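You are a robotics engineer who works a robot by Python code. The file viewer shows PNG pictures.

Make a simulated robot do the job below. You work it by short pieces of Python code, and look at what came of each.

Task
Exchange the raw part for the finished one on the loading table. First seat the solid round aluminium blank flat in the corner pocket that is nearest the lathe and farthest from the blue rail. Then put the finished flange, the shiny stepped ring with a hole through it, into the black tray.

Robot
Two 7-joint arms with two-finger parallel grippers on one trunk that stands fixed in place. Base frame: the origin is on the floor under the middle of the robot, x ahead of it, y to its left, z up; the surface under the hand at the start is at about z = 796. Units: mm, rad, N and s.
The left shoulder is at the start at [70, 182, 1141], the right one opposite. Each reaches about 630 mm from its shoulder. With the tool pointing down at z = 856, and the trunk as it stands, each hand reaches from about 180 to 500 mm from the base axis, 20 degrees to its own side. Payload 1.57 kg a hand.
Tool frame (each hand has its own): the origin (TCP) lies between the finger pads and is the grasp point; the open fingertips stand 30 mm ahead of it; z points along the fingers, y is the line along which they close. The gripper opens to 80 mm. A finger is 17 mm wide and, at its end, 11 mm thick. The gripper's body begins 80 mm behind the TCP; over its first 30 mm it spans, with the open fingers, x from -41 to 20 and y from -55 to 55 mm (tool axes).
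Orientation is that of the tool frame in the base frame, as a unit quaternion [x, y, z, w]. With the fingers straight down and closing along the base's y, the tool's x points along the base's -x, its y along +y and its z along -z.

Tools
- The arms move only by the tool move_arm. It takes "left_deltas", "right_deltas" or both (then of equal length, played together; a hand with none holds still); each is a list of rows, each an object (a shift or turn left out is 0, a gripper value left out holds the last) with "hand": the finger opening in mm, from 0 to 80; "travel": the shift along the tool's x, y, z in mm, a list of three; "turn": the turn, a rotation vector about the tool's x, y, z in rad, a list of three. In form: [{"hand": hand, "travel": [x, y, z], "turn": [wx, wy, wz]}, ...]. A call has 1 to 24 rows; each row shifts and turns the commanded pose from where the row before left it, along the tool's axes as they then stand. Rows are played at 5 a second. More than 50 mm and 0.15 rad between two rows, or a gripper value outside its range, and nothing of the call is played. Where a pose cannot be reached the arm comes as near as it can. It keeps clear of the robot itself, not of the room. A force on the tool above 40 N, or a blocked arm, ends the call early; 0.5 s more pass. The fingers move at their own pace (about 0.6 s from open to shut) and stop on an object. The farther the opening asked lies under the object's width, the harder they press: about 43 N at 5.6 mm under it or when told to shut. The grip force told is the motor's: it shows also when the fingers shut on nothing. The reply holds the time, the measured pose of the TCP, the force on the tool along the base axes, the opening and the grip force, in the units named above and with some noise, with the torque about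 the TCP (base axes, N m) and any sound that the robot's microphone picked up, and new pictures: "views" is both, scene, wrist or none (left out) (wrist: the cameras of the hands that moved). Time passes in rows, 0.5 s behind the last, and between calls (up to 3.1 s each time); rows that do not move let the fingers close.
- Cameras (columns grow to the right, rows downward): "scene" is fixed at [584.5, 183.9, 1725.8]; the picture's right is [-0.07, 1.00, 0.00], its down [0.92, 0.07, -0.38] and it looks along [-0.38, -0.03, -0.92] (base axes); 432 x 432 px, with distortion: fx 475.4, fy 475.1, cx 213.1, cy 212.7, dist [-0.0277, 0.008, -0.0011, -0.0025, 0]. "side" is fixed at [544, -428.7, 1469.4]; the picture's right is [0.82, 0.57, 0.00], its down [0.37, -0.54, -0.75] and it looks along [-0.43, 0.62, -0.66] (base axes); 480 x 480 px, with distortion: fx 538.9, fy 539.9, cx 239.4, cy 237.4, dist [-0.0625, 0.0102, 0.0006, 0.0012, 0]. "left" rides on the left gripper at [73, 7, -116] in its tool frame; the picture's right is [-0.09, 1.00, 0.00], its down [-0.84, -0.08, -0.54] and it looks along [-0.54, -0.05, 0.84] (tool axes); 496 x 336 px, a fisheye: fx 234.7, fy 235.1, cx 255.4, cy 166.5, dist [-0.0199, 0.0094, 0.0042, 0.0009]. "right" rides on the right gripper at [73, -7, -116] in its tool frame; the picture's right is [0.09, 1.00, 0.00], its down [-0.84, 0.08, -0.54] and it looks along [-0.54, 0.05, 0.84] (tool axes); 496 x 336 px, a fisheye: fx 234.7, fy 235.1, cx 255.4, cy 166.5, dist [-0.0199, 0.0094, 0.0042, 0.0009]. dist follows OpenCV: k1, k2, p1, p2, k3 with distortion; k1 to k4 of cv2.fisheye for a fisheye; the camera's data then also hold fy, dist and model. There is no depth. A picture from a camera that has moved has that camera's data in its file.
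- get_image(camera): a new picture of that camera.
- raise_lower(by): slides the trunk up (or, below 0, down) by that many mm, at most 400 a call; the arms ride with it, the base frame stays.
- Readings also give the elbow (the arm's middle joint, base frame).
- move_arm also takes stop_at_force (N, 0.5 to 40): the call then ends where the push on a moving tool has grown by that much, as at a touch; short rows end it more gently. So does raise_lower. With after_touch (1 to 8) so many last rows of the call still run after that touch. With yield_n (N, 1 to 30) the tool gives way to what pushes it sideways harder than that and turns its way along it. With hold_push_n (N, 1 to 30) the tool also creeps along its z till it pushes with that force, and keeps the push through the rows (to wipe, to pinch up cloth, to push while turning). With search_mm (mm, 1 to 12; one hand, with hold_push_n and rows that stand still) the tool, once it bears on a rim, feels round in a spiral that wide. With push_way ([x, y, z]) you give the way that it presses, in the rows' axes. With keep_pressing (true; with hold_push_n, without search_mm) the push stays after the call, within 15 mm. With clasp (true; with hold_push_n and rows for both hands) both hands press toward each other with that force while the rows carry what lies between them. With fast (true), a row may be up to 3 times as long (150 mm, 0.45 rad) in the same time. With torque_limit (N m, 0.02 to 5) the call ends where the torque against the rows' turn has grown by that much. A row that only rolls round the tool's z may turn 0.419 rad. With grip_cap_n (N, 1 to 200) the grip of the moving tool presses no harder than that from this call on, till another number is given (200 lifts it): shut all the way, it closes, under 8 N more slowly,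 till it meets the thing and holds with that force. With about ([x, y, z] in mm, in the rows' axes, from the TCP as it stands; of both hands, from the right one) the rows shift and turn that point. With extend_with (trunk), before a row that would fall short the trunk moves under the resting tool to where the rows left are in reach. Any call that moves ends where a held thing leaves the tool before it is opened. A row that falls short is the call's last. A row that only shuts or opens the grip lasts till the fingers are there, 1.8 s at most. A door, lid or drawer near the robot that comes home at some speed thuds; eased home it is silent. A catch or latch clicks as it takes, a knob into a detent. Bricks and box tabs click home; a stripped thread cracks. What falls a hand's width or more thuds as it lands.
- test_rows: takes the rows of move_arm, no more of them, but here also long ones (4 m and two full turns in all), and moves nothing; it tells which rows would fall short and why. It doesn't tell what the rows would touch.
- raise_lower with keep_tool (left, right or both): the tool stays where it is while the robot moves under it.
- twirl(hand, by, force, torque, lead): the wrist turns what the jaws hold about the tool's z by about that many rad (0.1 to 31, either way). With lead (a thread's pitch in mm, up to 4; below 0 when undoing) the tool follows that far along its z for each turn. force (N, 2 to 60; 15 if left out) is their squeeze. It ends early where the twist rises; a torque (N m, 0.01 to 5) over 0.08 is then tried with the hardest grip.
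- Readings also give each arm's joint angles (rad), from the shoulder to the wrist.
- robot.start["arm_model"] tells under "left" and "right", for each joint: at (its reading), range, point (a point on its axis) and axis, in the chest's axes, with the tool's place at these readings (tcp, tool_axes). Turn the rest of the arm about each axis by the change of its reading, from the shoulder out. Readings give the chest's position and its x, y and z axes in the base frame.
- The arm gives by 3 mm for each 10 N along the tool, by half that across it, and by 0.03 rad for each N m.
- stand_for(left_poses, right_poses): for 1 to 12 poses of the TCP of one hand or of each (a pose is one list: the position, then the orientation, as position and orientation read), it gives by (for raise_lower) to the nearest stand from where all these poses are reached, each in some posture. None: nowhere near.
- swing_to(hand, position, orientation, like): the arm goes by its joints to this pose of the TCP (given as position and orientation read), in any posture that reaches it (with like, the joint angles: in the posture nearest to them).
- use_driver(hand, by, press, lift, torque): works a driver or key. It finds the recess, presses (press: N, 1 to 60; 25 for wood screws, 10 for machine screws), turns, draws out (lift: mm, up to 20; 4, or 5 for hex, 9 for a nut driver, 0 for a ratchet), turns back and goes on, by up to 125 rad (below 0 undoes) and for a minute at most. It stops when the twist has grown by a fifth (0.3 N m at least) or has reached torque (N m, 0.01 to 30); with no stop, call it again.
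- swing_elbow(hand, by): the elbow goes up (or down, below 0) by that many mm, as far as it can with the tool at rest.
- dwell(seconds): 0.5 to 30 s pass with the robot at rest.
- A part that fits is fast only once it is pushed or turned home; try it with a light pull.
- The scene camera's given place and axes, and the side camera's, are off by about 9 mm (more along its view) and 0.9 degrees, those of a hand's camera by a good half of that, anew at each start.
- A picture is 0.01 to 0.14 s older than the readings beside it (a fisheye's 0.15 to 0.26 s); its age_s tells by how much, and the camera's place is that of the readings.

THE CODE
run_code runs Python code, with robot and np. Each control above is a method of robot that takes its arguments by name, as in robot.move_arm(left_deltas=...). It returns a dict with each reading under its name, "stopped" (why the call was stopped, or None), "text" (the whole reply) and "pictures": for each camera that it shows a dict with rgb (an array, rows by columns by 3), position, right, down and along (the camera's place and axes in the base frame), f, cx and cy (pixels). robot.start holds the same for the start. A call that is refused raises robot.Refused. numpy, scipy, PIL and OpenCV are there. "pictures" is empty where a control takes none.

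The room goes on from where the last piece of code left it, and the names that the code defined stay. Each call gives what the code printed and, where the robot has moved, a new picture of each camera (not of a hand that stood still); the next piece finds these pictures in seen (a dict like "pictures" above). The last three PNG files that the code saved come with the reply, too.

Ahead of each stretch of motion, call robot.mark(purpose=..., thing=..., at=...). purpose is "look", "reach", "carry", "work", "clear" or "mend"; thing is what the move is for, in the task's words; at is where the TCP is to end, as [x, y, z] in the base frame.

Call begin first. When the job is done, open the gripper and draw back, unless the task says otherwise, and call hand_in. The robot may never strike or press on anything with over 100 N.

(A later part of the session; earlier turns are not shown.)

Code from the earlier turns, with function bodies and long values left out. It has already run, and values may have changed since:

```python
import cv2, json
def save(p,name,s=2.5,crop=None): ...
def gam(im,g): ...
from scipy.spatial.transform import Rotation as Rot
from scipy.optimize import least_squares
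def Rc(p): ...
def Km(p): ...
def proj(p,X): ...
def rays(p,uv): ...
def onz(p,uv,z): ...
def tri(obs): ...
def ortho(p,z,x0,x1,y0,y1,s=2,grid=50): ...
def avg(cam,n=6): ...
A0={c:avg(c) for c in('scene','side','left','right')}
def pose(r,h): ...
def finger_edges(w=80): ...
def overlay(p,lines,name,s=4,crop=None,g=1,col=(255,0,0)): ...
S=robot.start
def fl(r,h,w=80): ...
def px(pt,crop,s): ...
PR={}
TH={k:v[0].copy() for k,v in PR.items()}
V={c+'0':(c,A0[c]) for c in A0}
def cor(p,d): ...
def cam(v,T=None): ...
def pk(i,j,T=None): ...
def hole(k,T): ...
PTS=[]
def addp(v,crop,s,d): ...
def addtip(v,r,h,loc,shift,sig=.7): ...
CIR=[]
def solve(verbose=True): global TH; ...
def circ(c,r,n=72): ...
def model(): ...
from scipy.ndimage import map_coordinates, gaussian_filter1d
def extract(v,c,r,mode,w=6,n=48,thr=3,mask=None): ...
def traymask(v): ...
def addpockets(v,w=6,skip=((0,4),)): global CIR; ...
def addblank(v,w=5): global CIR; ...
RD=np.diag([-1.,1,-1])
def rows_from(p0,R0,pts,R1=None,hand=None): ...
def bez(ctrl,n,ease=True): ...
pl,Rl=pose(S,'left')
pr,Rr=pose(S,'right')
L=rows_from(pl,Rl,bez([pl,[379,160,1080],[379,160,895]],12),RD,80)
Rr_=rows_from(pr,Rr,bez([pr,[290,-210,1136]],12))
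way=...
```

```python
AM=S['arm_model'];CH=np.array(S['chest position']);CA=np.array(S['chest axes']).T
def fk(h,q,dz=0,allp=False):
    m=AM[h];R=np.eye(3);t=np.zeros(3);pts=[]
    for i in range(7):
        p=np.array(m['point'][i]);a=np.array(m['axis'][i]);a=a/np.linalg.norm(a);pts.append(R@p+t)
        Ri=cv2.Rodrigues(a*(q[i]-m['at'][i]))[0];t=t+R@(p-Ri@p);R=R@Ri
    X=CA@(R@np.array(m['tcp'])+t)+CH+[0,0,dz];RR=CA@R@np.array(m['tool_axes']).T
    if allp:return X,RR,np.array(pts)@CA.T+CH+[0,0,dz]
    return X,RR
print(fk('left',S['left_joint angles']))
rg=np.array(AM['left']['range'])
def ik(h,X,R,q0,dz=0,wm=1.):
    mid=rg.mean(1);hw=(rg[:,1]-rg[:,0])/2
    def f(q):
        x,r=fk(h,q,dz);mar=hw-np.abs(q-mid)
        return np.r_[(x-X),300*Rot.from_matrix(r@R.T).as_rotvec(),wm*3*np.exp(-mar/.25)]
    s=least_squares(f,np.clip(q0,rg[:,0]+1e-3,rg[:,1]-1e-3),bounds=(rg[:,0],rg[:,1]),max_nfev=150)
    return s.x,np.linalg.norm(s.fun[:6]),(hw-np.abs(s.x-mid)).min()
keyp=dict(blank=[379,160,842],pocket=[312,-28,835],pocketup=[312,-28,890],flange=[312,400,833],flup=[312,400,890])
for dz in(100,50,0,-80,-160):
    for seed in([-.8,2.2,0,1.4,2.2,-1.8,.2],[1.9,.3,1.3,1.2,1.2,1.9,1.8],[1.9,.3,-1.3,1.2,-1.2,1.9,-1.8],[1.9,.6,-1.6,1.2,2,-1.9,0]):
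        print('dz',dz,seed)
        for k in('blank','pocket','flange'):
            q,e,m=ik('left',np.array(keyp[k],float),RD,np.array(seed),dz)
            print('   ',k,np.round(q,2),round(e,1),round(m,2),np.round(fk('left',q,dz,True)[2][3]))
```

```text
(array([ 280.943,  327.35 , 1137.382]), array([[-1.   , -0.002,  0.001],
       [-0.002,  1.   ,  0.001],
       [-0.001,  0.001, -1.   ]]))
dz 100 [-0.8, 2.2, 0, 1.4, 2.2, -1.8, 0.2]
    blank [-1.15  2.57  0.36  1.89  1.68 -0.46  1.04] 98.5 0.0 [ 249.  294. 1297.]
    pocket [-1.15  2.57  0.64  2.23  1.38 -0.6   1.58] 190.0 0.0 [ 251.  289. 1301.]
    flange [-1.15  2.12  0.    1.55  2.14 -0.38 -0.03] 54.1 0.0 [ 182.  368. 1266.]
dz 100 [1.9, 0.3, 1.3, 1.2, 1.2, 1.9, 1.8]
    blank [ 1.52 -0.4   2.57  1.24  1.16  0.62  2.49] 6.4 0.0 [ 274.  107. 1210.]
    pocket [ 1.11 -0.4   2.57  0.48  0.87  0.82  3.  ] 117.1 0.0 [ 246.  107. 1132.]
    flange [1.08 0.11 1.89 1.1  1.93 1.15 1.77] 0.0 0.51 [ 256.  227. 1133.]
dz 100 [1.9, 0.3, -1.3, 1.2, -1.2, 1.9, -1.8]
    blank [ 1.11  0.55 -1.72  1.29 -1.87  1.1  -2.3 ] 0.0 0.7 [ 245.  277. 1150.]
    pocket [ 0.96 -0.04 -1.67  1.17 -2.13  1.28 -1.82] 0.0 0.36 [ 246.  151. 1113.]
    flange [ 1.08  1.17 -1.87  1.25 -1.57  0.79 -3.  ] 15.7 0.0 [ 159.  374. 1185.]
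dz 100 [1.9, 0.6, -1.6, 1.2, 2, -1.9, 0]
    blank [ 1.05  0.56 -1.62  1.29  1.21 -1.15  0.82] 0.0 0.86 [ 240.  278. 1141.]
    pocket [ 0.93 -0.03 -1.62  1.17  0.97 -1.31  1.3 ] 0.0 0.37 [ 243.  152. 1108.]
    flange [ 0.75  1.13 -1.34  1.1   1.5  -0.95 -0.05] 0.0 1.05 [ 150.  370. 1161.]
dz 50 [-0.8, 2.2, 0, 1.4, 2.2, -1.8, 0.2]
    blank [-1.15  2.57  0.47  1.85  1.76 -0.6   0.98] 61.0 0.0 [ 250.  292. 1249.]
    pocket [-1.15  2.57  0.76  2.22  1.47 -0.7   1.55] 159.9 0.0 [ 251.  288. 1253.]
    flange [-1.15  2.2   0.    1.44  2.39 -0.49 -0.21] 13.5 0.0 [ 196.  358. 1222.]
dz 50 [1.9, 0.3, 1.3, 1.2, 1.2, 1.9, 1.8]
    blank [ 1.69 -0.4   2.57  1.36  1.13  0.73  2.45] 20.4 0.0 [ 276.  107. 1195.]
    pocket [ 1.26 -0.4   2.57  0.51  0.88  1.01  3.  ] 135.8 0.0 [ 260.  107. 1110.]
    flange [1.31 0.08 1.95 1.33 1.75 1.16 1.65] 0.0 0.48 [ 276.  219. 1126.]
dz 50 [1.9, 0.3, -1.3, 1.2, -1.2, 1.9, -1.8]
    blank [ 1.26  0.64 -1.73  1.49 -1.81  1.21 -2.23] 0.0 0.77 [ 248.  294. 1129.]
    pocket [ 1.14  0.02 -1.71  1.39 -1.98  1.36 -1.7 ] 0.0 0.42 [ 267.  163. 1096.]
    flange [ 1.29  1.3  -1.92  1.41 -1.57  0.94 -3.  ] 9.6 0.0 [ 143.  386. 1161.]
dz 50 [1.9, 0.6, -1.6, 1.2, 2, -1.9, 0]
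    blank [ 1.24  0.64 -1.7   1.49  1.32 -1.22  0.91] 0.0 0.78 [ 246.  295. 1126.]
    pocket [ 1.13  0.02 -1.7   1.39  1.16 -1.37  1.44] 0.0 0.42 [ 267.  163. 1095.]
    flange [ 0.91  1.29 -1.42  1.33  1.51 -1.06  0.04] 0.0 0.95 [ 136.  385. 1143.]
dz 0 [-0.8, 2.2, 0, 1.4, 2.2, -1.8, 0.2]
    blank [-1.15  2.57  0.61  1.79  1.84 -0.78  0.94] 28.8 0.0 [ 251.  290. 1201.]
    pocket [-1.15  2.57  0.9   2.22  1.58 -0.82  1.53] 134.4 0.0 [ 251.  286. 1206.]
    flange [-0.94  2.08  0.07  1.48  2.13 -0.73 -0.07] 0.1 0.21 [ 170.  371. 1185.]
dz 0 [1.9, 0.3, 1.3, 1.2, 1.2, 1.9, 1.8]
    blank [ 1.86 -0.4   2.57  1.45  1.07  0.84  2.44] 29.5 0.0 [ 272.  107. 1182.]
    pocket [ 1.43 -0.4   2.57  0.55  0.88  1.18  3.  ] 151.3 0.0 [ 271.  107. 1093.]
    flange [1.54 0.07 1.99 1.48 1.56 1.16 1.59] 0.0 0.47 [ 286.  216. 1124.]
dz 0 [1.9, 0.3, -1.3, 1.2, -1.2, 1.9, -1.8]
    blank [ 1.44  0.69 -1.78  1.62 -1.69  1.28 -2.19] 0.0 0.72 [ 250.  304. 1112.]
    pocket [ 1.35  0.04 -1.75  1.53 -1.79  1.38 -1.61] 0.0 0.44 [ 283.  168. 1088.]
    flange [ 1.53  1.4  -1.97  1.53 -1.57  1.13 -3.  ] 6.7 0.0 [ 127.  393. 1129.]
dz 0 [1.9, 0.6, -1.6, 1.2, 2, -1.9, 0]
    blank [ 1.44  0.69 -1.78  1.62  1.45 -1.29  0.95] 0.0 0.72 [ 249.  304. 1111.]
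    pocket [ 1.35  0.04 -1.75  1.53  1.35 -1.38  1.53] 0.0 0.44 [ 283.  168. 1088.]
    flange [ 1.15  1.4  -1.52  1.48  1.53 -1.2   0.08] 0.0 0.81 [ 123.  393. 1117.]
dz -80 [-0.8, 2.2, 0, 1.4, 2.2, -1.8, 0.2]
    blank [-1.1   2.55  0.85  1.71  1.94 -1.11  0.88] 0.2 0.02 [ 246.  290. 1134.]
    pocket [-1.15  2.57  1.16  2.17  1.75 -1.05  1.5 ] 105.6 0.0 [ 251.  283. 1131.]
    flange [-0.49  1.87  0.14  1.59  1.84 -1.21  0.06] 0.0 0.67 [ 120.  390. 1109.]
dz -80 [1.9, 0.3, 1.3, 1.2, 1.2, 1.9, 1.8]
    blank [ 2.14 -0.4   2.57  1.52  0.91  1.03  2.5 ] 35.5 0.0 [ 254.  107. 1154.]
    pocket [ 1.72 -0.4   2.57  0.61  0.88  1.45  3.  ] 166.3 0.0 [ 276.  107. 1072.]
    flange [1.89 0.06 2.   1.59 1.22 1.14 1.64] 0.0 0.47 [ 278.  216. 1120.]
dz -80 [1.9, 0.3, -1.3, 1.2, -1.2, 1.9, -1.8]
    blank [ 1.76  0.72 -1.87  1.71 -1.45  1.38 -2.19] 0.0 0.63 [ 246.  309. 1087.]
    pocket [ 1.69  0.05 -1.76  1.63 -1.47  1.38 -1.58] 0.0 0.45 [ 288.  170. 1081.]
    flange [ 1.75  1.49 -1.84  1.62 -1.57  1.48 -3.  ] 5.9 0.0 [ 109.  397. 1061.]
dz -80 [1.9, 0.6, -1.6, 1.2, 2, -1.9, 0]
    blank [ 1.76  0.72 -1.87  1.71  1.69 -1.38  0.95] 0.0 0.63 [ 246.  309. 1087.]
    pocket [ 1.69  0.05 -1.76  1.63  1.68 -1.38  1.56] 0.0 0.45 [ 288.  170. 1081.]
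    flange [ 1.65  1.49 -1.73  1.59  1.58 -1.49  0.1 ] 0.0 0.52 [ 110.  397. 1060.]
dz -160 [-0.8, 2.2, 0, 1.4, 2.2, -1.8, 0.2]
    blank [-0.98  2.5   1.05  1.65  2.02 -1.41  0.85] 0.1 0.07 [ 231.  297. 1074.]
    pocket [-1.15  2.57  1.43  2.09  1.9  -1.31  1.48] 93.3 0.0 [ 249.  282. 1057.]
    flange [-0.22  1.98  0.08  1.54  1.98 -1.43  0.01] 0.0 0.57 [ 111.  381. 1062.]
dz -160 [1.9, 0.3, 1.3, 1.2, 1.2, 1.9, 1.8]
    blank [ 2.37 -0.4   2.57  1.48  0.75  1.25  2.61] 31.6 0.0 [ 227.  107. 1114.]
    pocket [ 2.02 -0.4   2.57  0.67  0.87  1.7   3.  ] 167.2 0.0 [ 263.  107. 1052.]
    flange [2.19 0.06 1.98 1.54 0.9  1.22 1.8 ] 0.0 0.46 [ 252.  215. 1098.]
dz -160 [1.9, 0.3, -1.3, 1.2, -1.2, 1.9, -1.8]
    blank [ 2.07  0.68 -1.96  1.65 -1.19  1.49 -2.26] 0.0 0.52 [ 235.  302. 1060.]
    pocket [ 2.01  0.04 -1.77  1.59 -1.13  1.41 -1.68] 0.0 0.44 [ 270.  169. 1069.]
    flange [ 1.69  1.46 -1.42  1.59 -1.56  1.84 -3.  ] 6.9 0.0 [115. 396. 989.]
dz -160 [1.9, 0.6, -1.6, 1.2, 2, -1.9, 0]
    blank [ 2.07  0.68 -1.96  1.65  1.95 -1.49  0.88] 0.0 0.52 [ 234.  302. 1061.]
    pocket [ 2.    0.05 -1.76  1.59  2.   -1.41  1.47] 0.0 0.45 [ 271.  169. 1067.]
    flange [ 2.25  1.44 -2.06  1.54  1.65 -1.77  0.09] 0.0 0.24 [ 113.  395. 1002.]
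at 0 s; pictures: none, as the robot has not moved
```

```python
HOV=np.array([379,160,895.])
qh,e,m=ik('left',HOV,RD,np.array([1.44,.69,-1.78,1.62,1.45,-1.29,.95]));print(qh,e,m)
q0=np.array(S['left_joint angles'])
def ikq(X,q1):
    f=lambda q:np.r_[fk('left',q)[0]-X,300*Rot.from_matrix(fk('left',q)[1]@RD.T).as_rotvec(),100*(q[0]-q1)]
    return least_squares(f,qh).x
for qq in(qh,ikq(HOV,1.3),ikq(HOV,1.0)):
    print('goal',qq)
    for t in np.linspace(0,1,9):
        X,R,pts=fk('left',q0+t*(qq-q0),0,True);print(np.round(X),np.round(R[:,2],2),np.round(pts[3]))
```

```text
[ 1.652  0.718 -1.84   1.694  1.606 -1.349  0.963] 0.0007201862565725432 0.6582190475563432
goal [ 1.652  0.718 -1.84   1.694  1.606 -1.349  0.963]
[ 281.  327. 1137.] [ 0.  0. -1.] [  91.  349. 1280.]
[ 273.  362. 1097.] [ 0.05 -0.12 -0.99] [  71.  375. 1243.]
[ 276.  369. 1045.] [ 0.06 -0.25 -0.97] [  67.  393. 1201.]
[289. 349. 993.] [ 0.05 -0.35 -0.94] [  80.  400. 1160.]
[309. 308. 951.] [-0.   -0.41 -0.91] [ 107.  397. 1128.]
[330. 258. 922.] [-0.06 -0.41 -0.91] [ 144.  386. 1109.]
[347. 209. 905.] [-0.1  -0.34 -0.94] [ 184.  366. 1107.]
[362. 174. 896.] [-0.09 -0.2  -0.98] [ 221.  340. 1121.]
[379. 160. 895.] [ 0. -0. -1.] [ 248.  309. 1149.]
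goal [ 1.3    0.724 -1.352  1.694  1.375 -1.631  0.941]
[ 281.  327. 1137.] [ 0.  0. -1.] [  91.  349. 1280.]
[ 272.  363. 1099.] [ 0.02 -0.09 -1.  ] [  75.  375. 1244.]
[ 270.  376. 1050.] [ 0.02 -0.18 -0.98] [  72.  392. 1203.]
[ 277.  366. 1000.] [-0.01 -0.25 -0.97] [  82.  400. 1163.]
[294. 337. 956.] [-0.05 -0.3  -0.95] [ 104.  398. 1127.]
[315. 295. 923.] [-0.1  -0.3  -0.95] [ 135.  387. 1101.]
[337. 248. 903.] [-0.12 -0.24 -0.96] [ 172.  368. 1087.]
[358. 201. 894.] [-0.09 -0.14 -0.99] [ 209.  342. 1086.]
[379. 160. 895.] [ 0. -0. -1.] [ 242.  310. 1097.]
goal [ 1.     0.613 -0.914  1.694  1.128 -1.896  0.852]
[ 281.  327. 1137.] [ 0.  0. -1.] [  91.  349. 1280.]
[ 271.  364. 1099.] [ 0.   -0.07 -1.  ] [  79.  376. 1242.]
[ 266.  380. 1051.] [-0.02 -0.13 -0.99] [  77.  393. 1200.]
[ 271.  375. 1000.] [-0.06 -0.19 -0.98] [  87.  400. 1156.]
[284. 352. 955.] [-0.1  -0.22 -0.97] [ 107.  397. 1116.]
[304. 315. 919.] [-0.14 -0.21 -0.97] [ 135.  383. 1084.]
[328. 269. 897.] [-0.15 -0.17 -0.97] [ 169.  361. 1061.]
[354. 216. 889.] [-0.1  -0.09 -0.99] [ 204.  330. 1049.]
[379. 160. 895.] [ 0. -0. -1.] [ 236.  293. 1050.]
at 0 s; pictures: none, as the robot has not moved
```

```python
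HOV=np.array([379,160,905.]);qg=ikq(HOV,1.45)
robot.mark(purpose="clear",thing="room above the corner pocket",at=[290,-210,1136])
r1=robot.move_arm(right_deltas=rows_from(pr,Rr,bez([pr,[290,-210,1136]],8)));print(r1['text'])
if not r1['stopped']:
    robot.mark(purpose="reach",thing="aluminium blank",at=HOV.tolist())
    r2=robot.swing_to(hand='left',position=HOV.tolist(),orientation=[0,1,0,0],like=qg.tolist());print(r2['text'])
```

```text
time_s: 2.7
left_position: [284.3, 329.8, 1138.1]
left_orientation: [-0.001, 1.0, -0.001, 0.0]
left_wrist_force: [0.5, 0.9, 0.6]
left_torque: [-0.01, -0.05, 0.02]
left_grip_width: 79.9
left_grasp_force: 0.0
left_joint angles: [-0.003, 2.229, 0.337, 1.559, 2.255, -1.84, 0.204]
left_elbow: [92.1, 349.2, 1282.8]
right_position: [289.8, -210.5, 1134.6]
right_orientation: [0.0, 1.0, -0.001, -0.001]
right_wrist_force: [0.0, 0.5, 0.6]
right_torque: [0.0, -0.02, 0.0]
right_grip_width: 80.1
right_grasp_force: 0.0
right_joint angles: [2.496, 0.929, -1.799, 1.778, -0.909, 1.96, -2.224]
right_elbow: [159.9, -346.5, 1255.9]
right joints allow a turn about the tool's z of: [5.411, -0.524]
trunk travel left (down, up): [-779.0, 161.0]
chest position: [2.3, -0.5, 1141.4]
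chest axes: [[1.0, 0.0, -0.0017], [0.0, 1.0, -0.0004], [0.0017, 0.0004, 1.0]]
time_s: 5.5
left_position: [379.4, 159.3, 906.4]
left_orientation: [0.001, 1.0, 0.002, -0.002]
left_wrist_force: [-0.3, 0.2, 0.0]
left_torque: [0.02, 0.02, -0.04]
left_grip_width: 79.9
left_grasp_force: 0.0
left_joint angles: [1.428, 0.735, -1.482, 1.705, 1.466, -1.583, 0.963]
left_elbow: [245.9, 312.3, 1119.2]
right_position: [288.9, -210.5, 1135.7]
right_orientation: [0.0, 1.0, 0.0, -0.001]
right_wrist_force: [-0.4, -0.7, 0.5]
right_torque: [0.04, 0.02, 0.02]
right_grip_width: 80.1
right_grasp_force: 0.0
right_joint angles: [2.501, 0.929, -1.796, 1.777, -0.906, 1.963, -2.222]
right_elbow: [163.6, -343.7, 1256.6]
trunk travel left (down, up): [-779.0, 161.0]
chest position: [3.3, 0.5, 1140.9]
chest axes: [[1.0, 0.0, -0.0024], [0.0, 1.0, 0.0002], [0.0024, -0.0002, 1.0]]
at 5 s; pictures: scene, right, left, side
```

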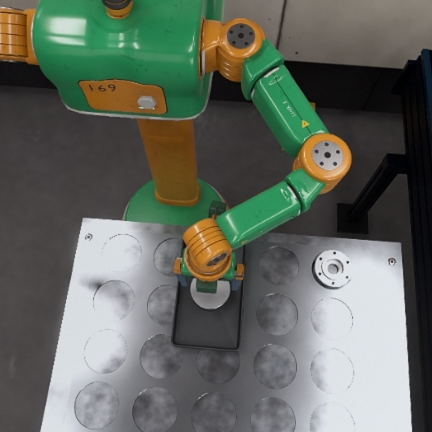

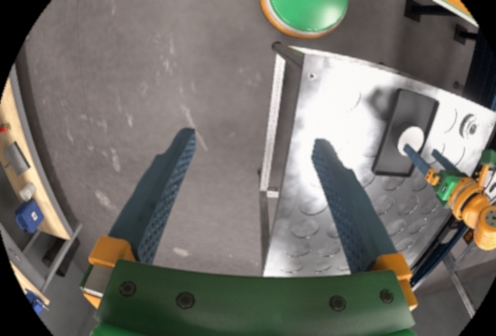

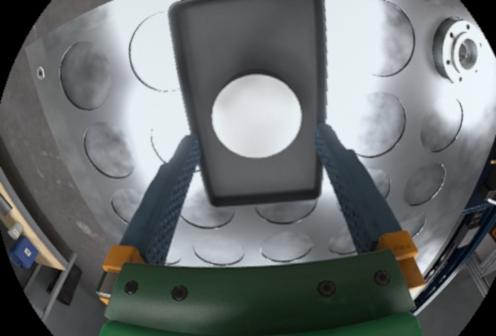

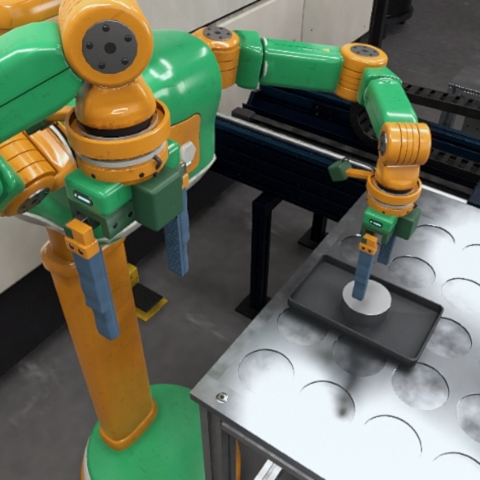

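```python
A1={c:avg(c,4) for c in('left','side','scene')}
print([ (r['pictures']['left']['position'],r['pictures']['left']['along']) for r in A1['left']['raw']], seen['left']['position'])
V['left1']=('left',A1['left'])
for v in('left0','right0','left1'):PR['v_'+v]=(np.zeros(6),np.array([.5,.5,.5,.002,.002,.002]))
overlay(cam('left1'),model()+fl(r2,'left'),'a.png',3)
overlay(cor(A1['side'],TH['side']),model()+fl(r2,'left'),'b.png',7,(300,200,440,350))
addpockets('left1',4);addblank('left1');solve()
t,R=pose(r2,'left');Rl_=Rc(A1['left']);print((A1['left']['position']-t)@R)
overlay(cam('left1'),model()+fl(r2,'left'),'c.png',5,(130,40,400,280))
```

```text
[(array([ 307.1,  166.1, 1021.1]), array([ 0.535, -0.048, -0.844])), (array([ 307.1,  166.1, 1021.1]), array([ 0.535, -0.048, -0.844])), (array([ 307.1,  166.1, 1021.1]), array([ 0.535, -0.048, -0.844])), (array([ 307.1,  166.1, 1021.1]), array([ 0.535, -0.048, -0.844]))] [ 307.1  166.1 1021.1]
scene [-1.065 -5.506 -0.421  0.012  0.004  0.012] +- [1.7   1.985 1.4   0.002 0.002 0.002]
side [-4.816  4.402  5.076  0.004 -0.001  0.011] +- [1.251 0.927 1.55  0.001 0.002 0.001]
left [-1.278 -0.46  -0.176  0.013 -0.004 -0.   ] +- [0.504 0.515 0.706 0.002 0.002 0.002]
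right [ 0.358 -2.453  2.533 -0.001 -0.005 -0.006] +- [0.68  0.683 0.895 0.002 0.002 0.002]
grid [312.702 -27.604  97.09  106.951   0.001 799.926  39.927] +- [0.507 0.522 0.177 0.18  0.002 0.747 0.084]
blank [379.041 160.066 835.761  37.793] +- [0.408 0.386 0.677 0.197]
flange [312.148 400.438 816.052  31.33   -0.054  37.5  ] +- [0.594 0.567 0.815 0.166 0.005 5.   ]
sA [285.173 -99.983 800.98 ] +- [0.674 0.7   1.016]
sB [283.602 523.179 799.777] +- [0.846 1.024 1.245]
cA [ 243.478 -119.314  798.843] +- [1.039 1.028 1.622]
cB [242.911 544.242 798.729] +- [1.344 1.872 2.658]
rb_scene0 [0.15] +- [0.102]
rb_side0 [0.315] +- [0.113]
rb_left0 [0.561] +- [0.121]
rb_right0 [0.467] +- [0.118]
v_left0 [ 0.02   0.191 -0.056  0.002  0.     0.001] +- [0.413 0.408 0.435 0.001 0.001 0.001]
v_right0 [ 0.007 -0.05   0.023 -0.    -0.    -0.   ] +- [0.495 0.495 0.498 0.002 0.002 0.002]
v_left1 [-0.046 -0.2    0.054 -0.001 -0.    -0.001] +- [0.412 0.407 0.434 0.001 0.001 0.001]
rb_left1 [0.435] +- [0.231]
bad []
cost 673.8438757438164 1473
[  72.772    7.113 -114.382]
at 5 s; pictures: a.png, b.png, c.png
```

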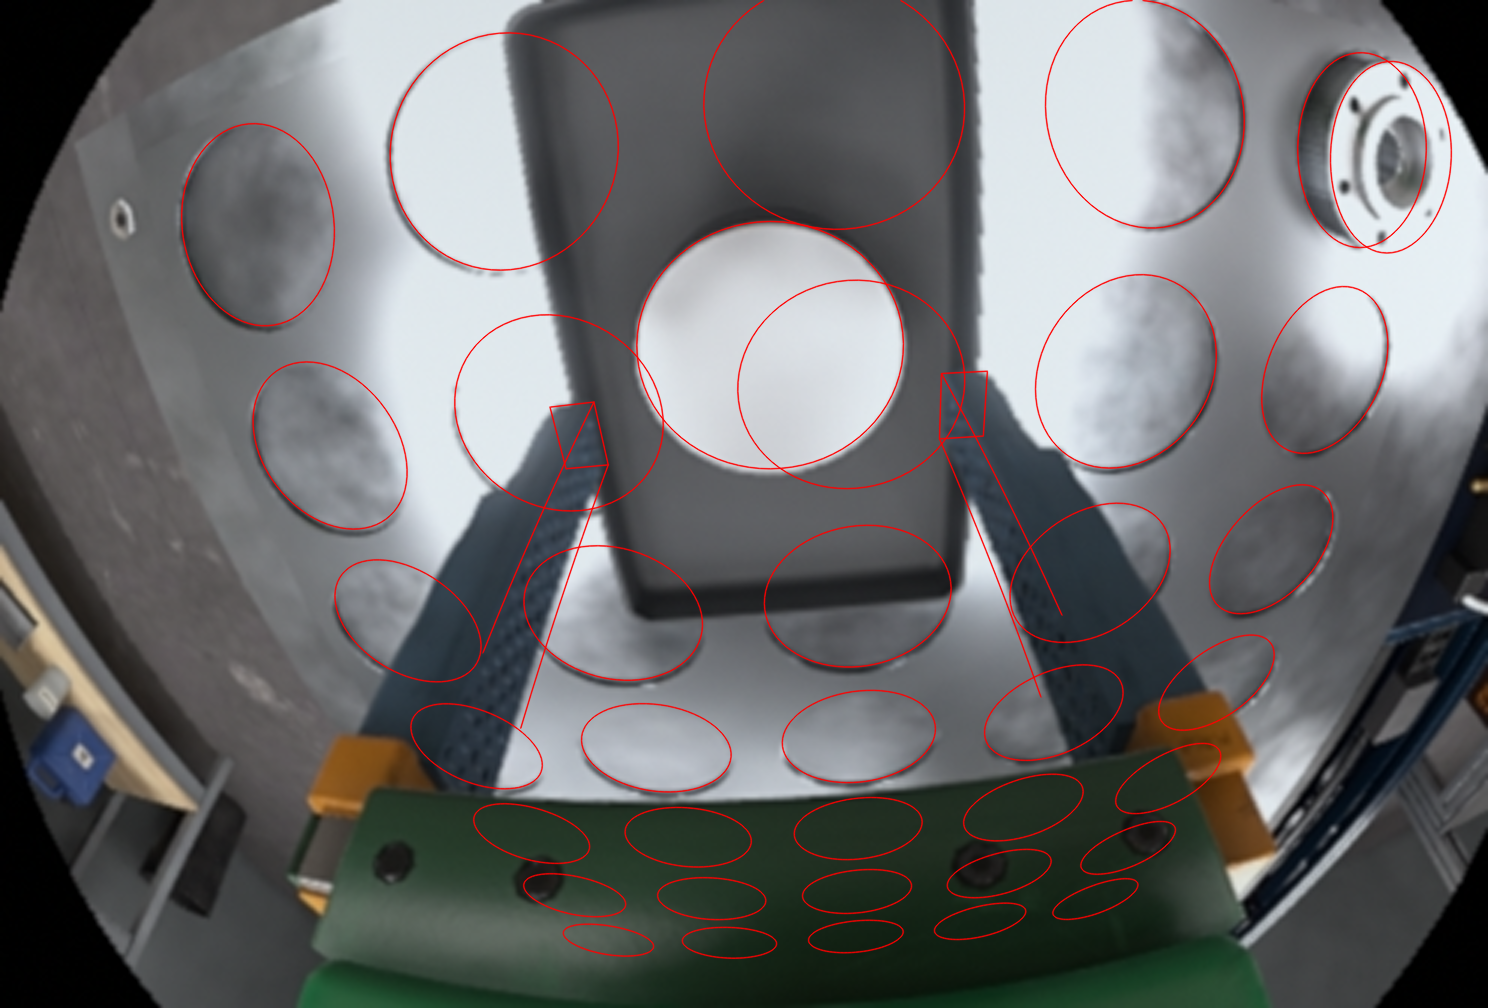

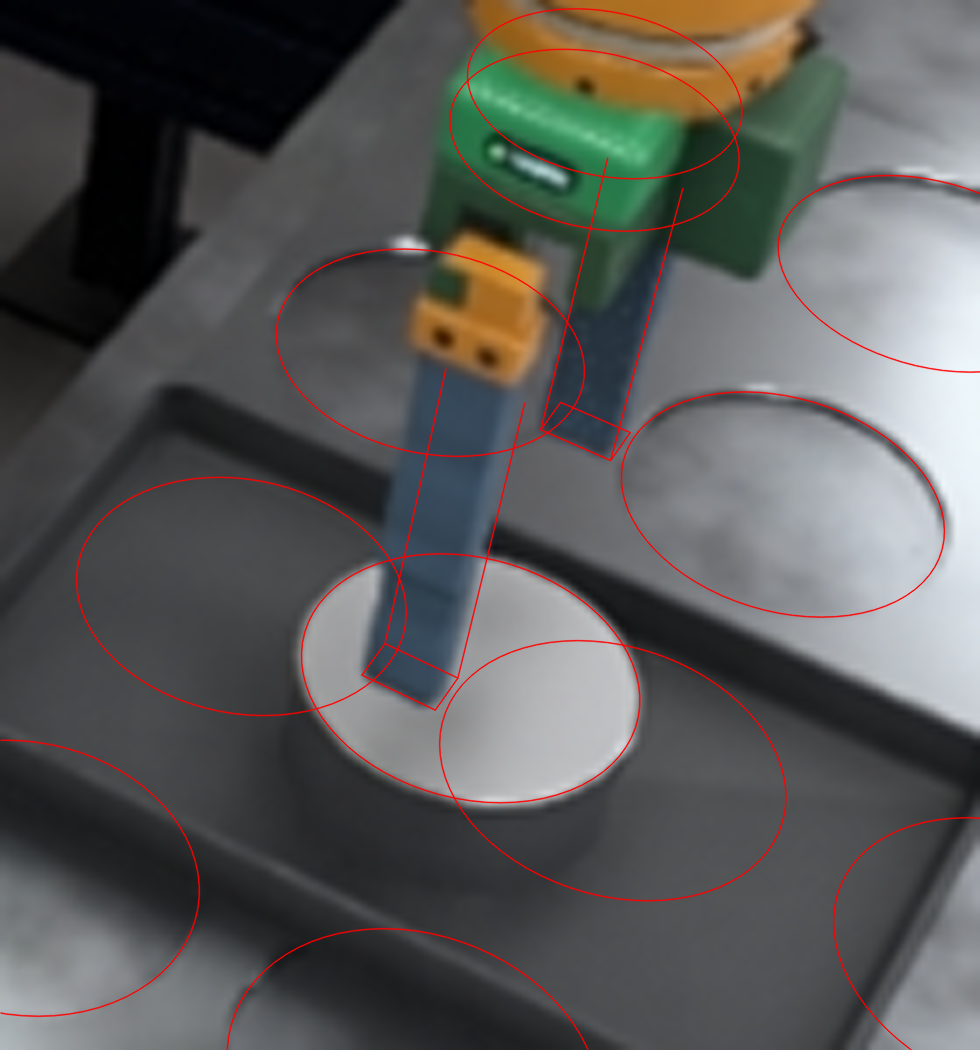

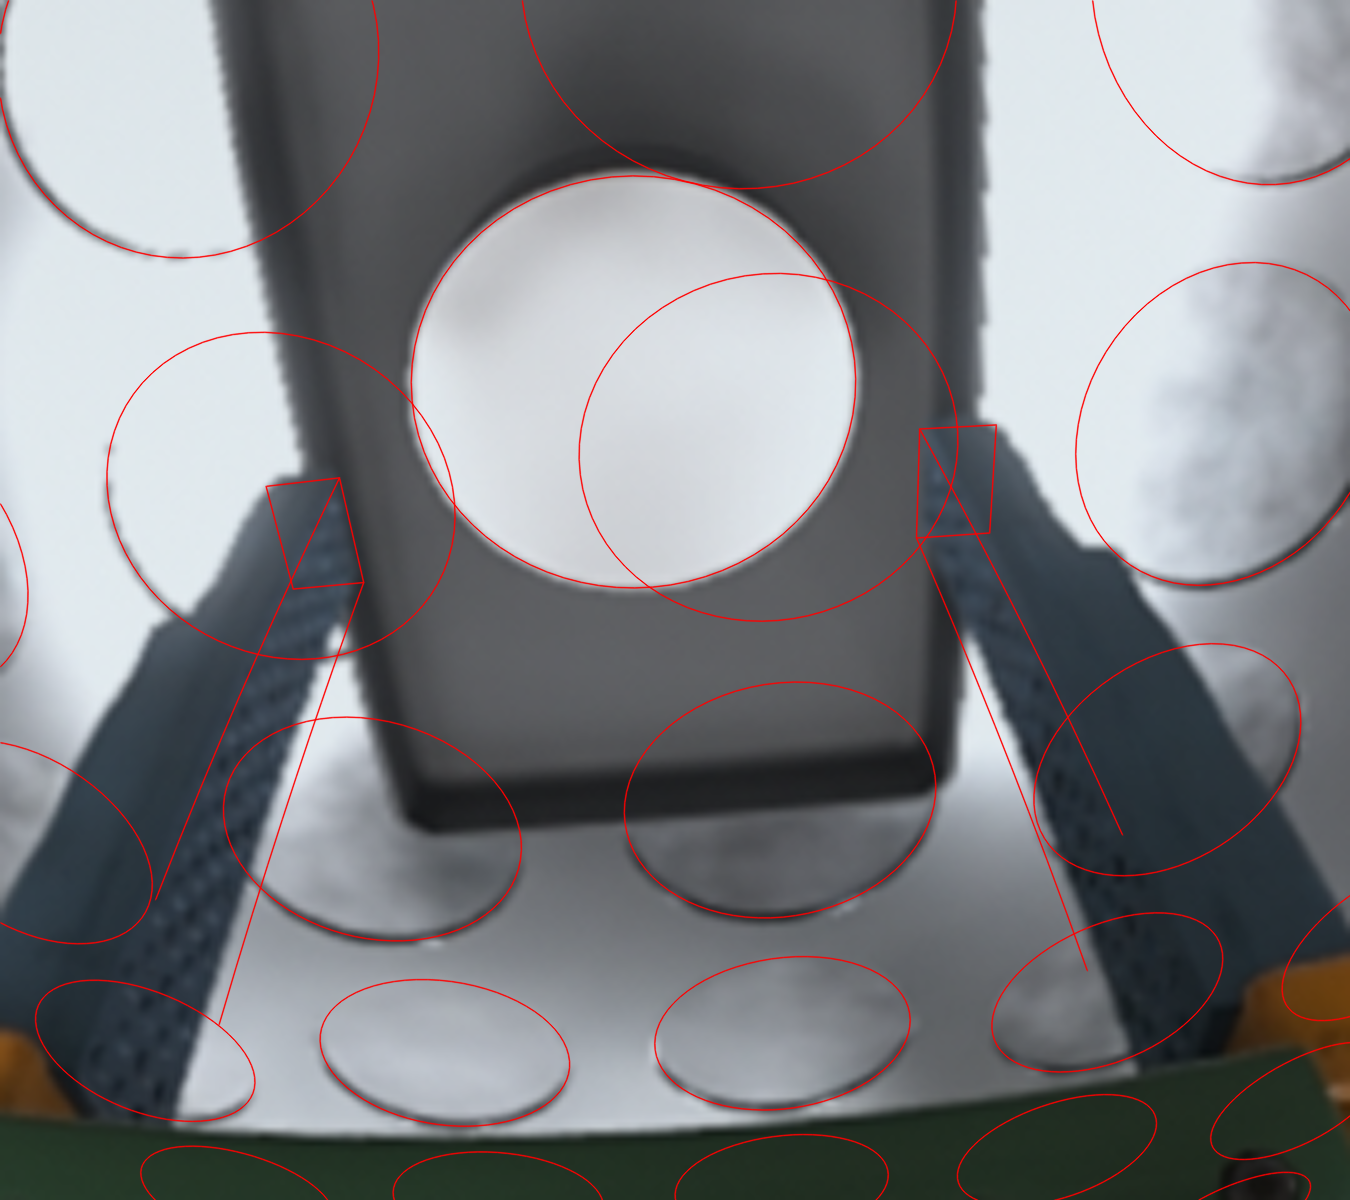

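```python
def brief(r,h='left'):
    print('stopped:',r['stopped'],{k:v for k,v in r.items() if k.startswith(h) or 'sound' in k or k=='time_s'})
robot.mark(purpose="reach",thing="aluminium blank",at=[379,160,842])
p0=np.array([379.3,159.5,905.5])
r3=robot.move_arm(left_deltas=rows_from(p0,RD,bez([p0,[379,160.1,885],[379,160.1,842]],5,False)),stop_at_force=6);print(r3['text'])
if not r3['stopped']:
    r4=robot.move_arm(left_deltas=[{'hand':66}]);brief(r4)
```

```text
time_s: 9.3
left_position: [379.4, 160.6, 839.8]
left_orientation: [0.001, 1.0, -0.001, 0.0]
left_wrist_force: [0.0, -0.8, -0.6]
left_torque: [0.05, 0.0, -0.01]
left_grip_width: 79.9
left_grasp_force: 0.1
left_joint angles: [1.265, 0.714, -1.539, 1.639, 1.326, -1.417, 0.939]
left_elbow: [241.0, 306.5, 1088.5]
right_position: [288.9, -210.6, 1135.6]
right_orientation: [0.0, 1.0, 0.0, -0.001]
right_wrist_force: [0.3, 0.3, 0.4]
right_torque: [-0.04, 0.0, 0.0]
right_grip_width: 80.1
right_grasp_force: 0.0
right_joint angles: [2.499, 0.929, -1.798, 1.777, -0.906, 1.963, -2.222]
right_elbow: [163.6, -343.7, 1256.6]
left joints allow a turn about the tool's z of: [3.84, -2.094]
trunk travel left (down, up): [-779.0, 161.0]
chest position: [3.2, 0.5, 1140.9]
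chest axes: [[1.0, 0.0, -0.0024], [0.0, 1.0, 0.0002], [0.0024, -0.0002, 1.0]]
stopped: None {'time_s': 9.8, 'left_position': [379.6, 160.4, 839.6], 'left_orientation': [0.001, 1.0, -0.001, 0.0], 'left_wrist_force': [-0.1, 0.1, -0.3], 'left_mean force': [0.14, 0.31, 0.05], 'left_torque': [0.02, 0.03, 0.01], 'left_grip_width': 75.4, 'left_grasp_force': 40.6, 'left_joint angles': [1.265, 0.71, -1.539, 1.637, 1.326, -1.419, 0.939], 'left_elbow': [241.0, 306.5, 1088.5], "left joints allow a turn about the tool's z of": [3.84, -2.094]}
at 10 s; pictures: scene, left, side
```

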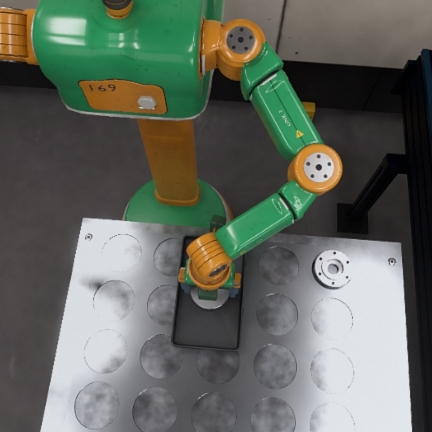

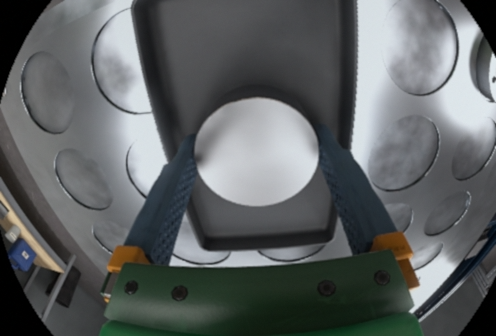

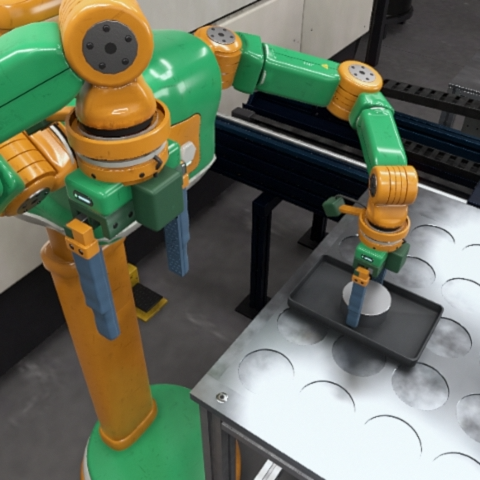

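```python
A2=avg('left',4);V['left2']=('left',A2);PR['v_left2']=PR['v_left1']
addpockets('left2',3);solve(False);print(TH['grid'],TH['v_left2'],TH['left'])
def fitc(v,c,r,mode='down',w=4,thr=6,fixr=None):
    uv=extract(v,np.array(c,float),r,mode,w,72,thr);p=cam(v)
    if fixr: s=least_squares(lambda a:np.linalg.norm(onz(p,uv,a[2])[:,:2]-a[:2],axis=1)-fixr,c,loss='soft_l1',f_scale=.3)
    else:
        X=onz(p,uv,c[2]);s=least_squares(lambda a:np.linalg.norm(X[:,:2]-a[:2],axis=1)-a[2],[c[0],c[1],r],loss='soft_l1',f_scale=.3)
    return s.x,len(uv),np.std(s.fun)
print(fitc('left2',TH['blank'][:3],38))
b=TH['blank'];p=dict(cam('side0'));p['rgb']=np.clip((p['rgbf']-35)*5,0,255).astype(np.uint8)
arcs=[circ([b[0],b[1],z],38)[k:k+4] for z,k in((800,50),(803,56),(806,62))]
overlay(p,arcs,'a.png',12,(330,270,405,340))
```

```text
[312.738 -27.945  97.273 106.986   0.001 799.867  39.924] [ 0.361 -0.023 -0.151  0.001  0.001  0.001] [-1.083 -0.584 -0.258  0.014 -0.003  0.   ]
(array([379.493, 159.221,  38.343]), 51, np.float64(0.10833396045421914))
at 10 s; pictures: a.png
```

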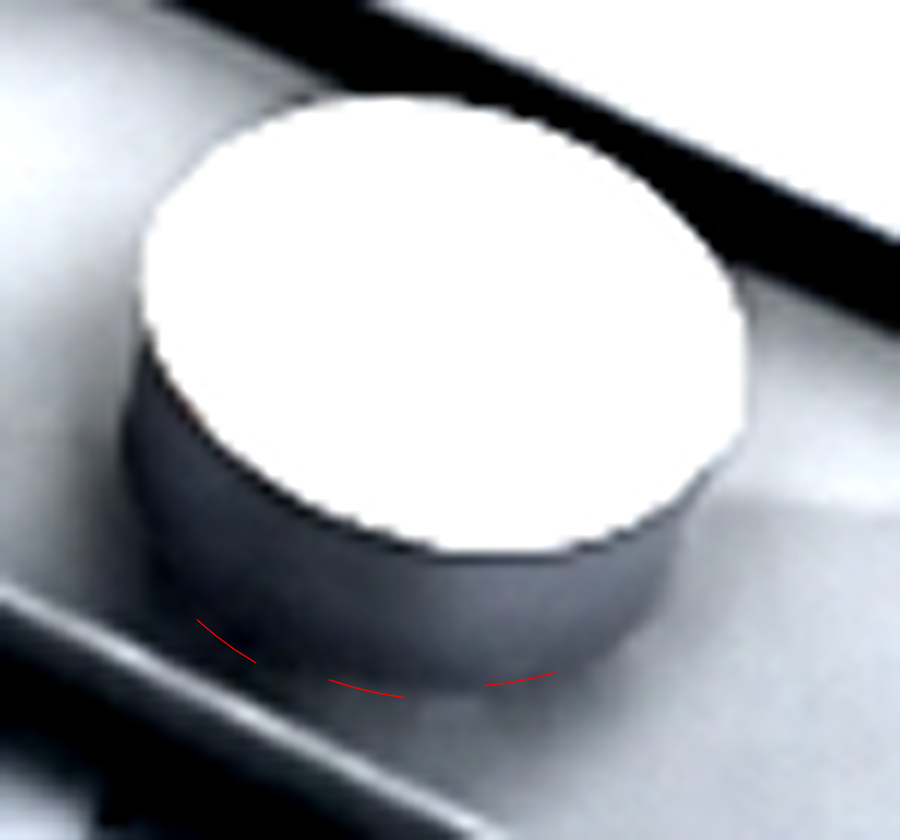

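```python
p0=np.array([379.5,160.4,839.7]);tg=np.array([312.7,-27.2,850.])
path=bez([p0,p0+[0,0,50],p0+[0,0,60],tg+[0,0,55],tg+[0,0,35],tg],14);print(np.round(path))
rows=rows_from(p0,RD,path);print(robot.test_rows(left_deltas=rows)['text'])
robot.mark(purpose="carry",thing="aluminium blank",at=[312.7,-27.2,833])
r5=robot.move_arm(left_deltas=rows);brief(r5)
```

```text
[[379. 160. 847.]
 [379. 159. 858.]
 [377. 153. 872.]
 [372. 138. 883.]
 [364. 118. 889.]
 [356.  95. 893.]
 [347.  70. 894.]
 [339.  46. 894.]
 [331.  23. 891.]
 [323.   2. 887.]
 [317. -15. 880.]
 [314. -25. 868.]
 [313. -27. 857.]
 [313. -27. 850.]]
every row is in reach
stopped: None {'time_s': 13.1, 'left_position': [311.5, -26.9, 851.2], 'left_orientation': [0.001, 1.0, 0.0, 0.0], 'left_wrist_force': [1.4, 0.2, -5.0], 'left_torque': [0.0, -0.01, 0.0], 'left_grip_width': 75.3, 'left_grasp_force': 40.4, 'left_joint angles': [1.276, 0.07, -1.595, 1.592, 1.274, -1.531, 1.529], 'left_elbow': [281.9, 175.0, 1077.2], "left joints allow a turn about the tool's z of": [4.538, -1.745]}
at 13 s; pictures: scene, left, side
```

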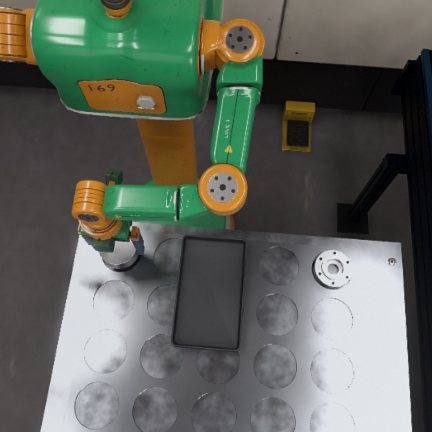

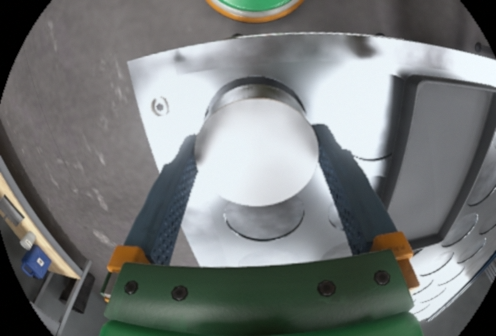

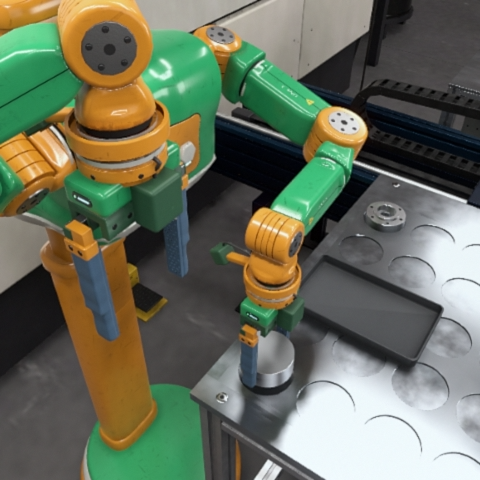

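```python
A3={c:avg(c,4) for c in('left','side')};V['left3']=('left',A3['left']);PR['v_left3']=(np.zeros(6),np.array([1,1,1,.003,.003,.003]))
addpockets('left3',3,((0,4),(0,0)));solve(False);print(TH['grid'],TH['v_left3'],A3['left']['position'])
zt=835.8+851.2-839.6
f=fitc('left3',[311.5,-28,zt],38,fixr=38.34);print(f, fitc('left3',[311.5,-28,zt],38))
c=f[0]
ls=[circ(pk(i,j),40) for i in range(3) for j in range(2)]+[circ(c,38),circ(c-[0,0,32],38)]
overlay(cam('left3'),ls,'a.png',5,(130,40,400,280));overlay(cor(A3['side'],TH['side']),ls,'b.png',9,(210,310,320,420))
```

```text
[312.77  -27.927  97.251 106.98    0.001 799.9    39.922] [-0.03  -0.268  0.026  0.     0.001 -0.   ] [238.5 -19.6 968.1]
(array([312.327, -27.125, 846.962]), 35, np.float64(0.19756672676026768)) (array([312.056, -27.101,  38.2  ]), 35, np.float64(0.1968305658278422))
at 13 s; pictures: a.png, b.png
```

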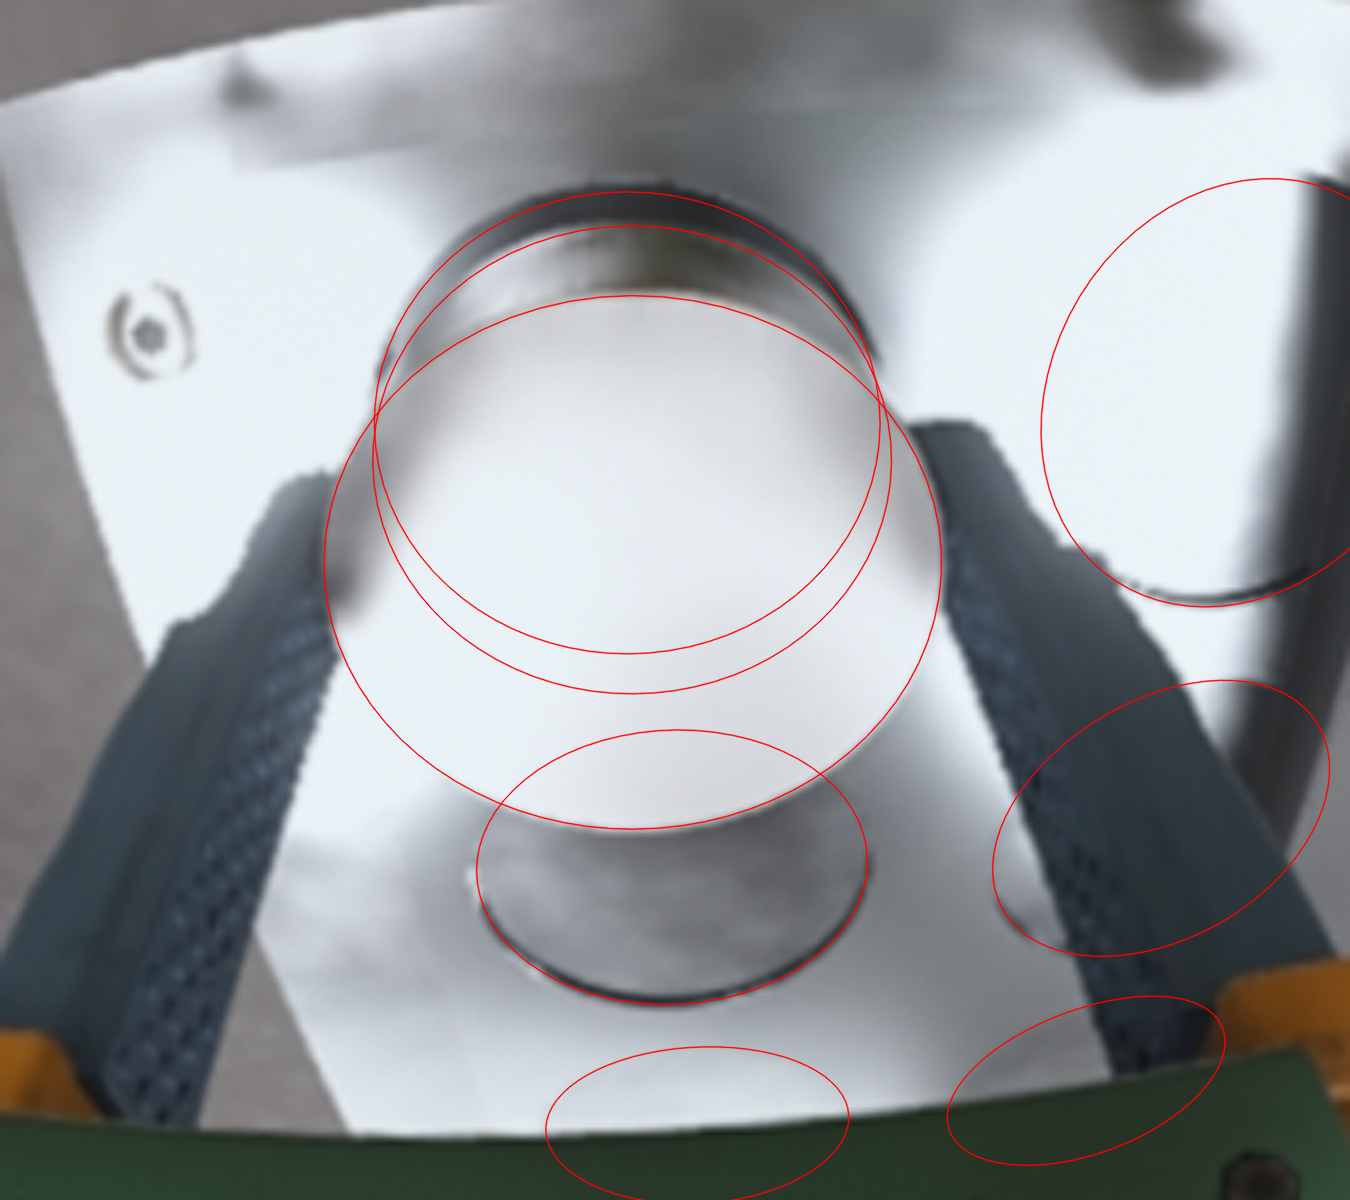

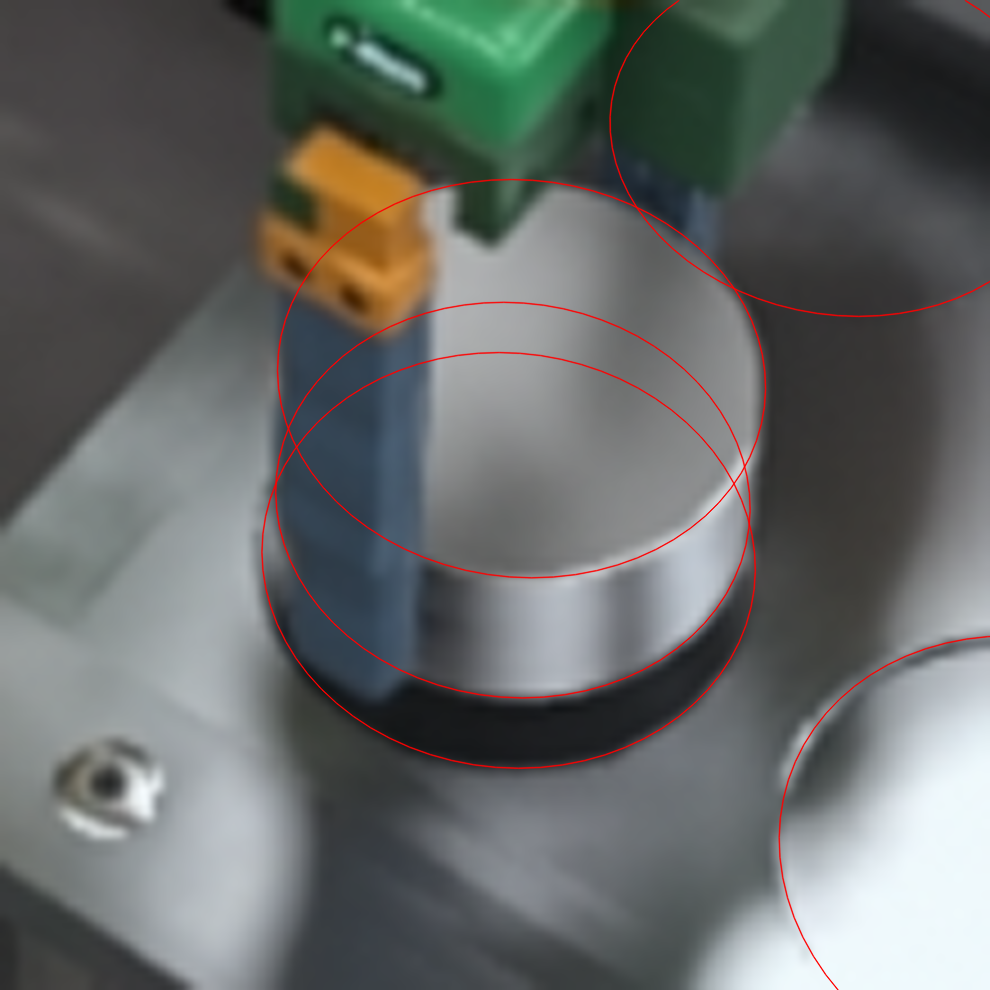

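```python
rows=[{'travel':[-.2,-.5,5]},{'travel':[0,0,5]},{'travel':[0,0,3.5]},{'travel':[0,0,2]}]+[{'travel':[0,0,1.2]}]*7
r6=robot.move_arm(left_deltas=rows,stop_at_force=6);brief(r6);print(r6['text'][:300])
A4={c:avg(c,3) for c in('left','side')};V['left4']=('left',A4['left'])
c=np.array([312.5,-27.7,828.5])
ls=[circ(pk(0,0),40),circ(c,38)]
overlay(cam('left4'),ls,'a.png',5,(130,40,400,280));overlay(cor(A4['side'],TH['side']),[],'b.png',9,(210,310,320,420))
```

```text
stopped: stopped in row 11 (left hand): the force on the tool changed by as much as was asked; the commanded pose now lies on the row's line, as far along as the tool got {'time_s': 15.7, 'left_position': [312.0, -28.4, 831.7], 'left_orientation': [0.002, 1.0, 0.0, 0.0], 'left_wrist_force': [0.6, 0.3, -3.1], 'left_torque': [0.0, -0.06, -0.01], 'left_grip_width': 75.3, 'left_grasp_force': 41.0, 'left_joint angles': [1.232, 0.056, -1.627, 1.543, 1.232, -1.487, 1.506], 'left_elbow': [278.2, 172.2, 1065.1], "left joints allow a turn about the tool's z of": [4.538, -1.92]}
time_s: 15.7
left_position: [312.0, -28.4, 831.7]
left_orientation: [0.002, 1.0, 0.0, 0.0]
left_wrist_force: [0.6, 0.3, -3.1]
left_torque: [0.0, -0.06, -0.01]
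left_grip_width: 75.3
left_grasp_force: 41.0
left_joint angles: [1.232, 0.056, -1.627, 1.543, 1.232, -1.487, 1.506]
left_elbow: [278.2, 172.2
at 16 s; pictures: scene, left, side, a.png, b.png
```

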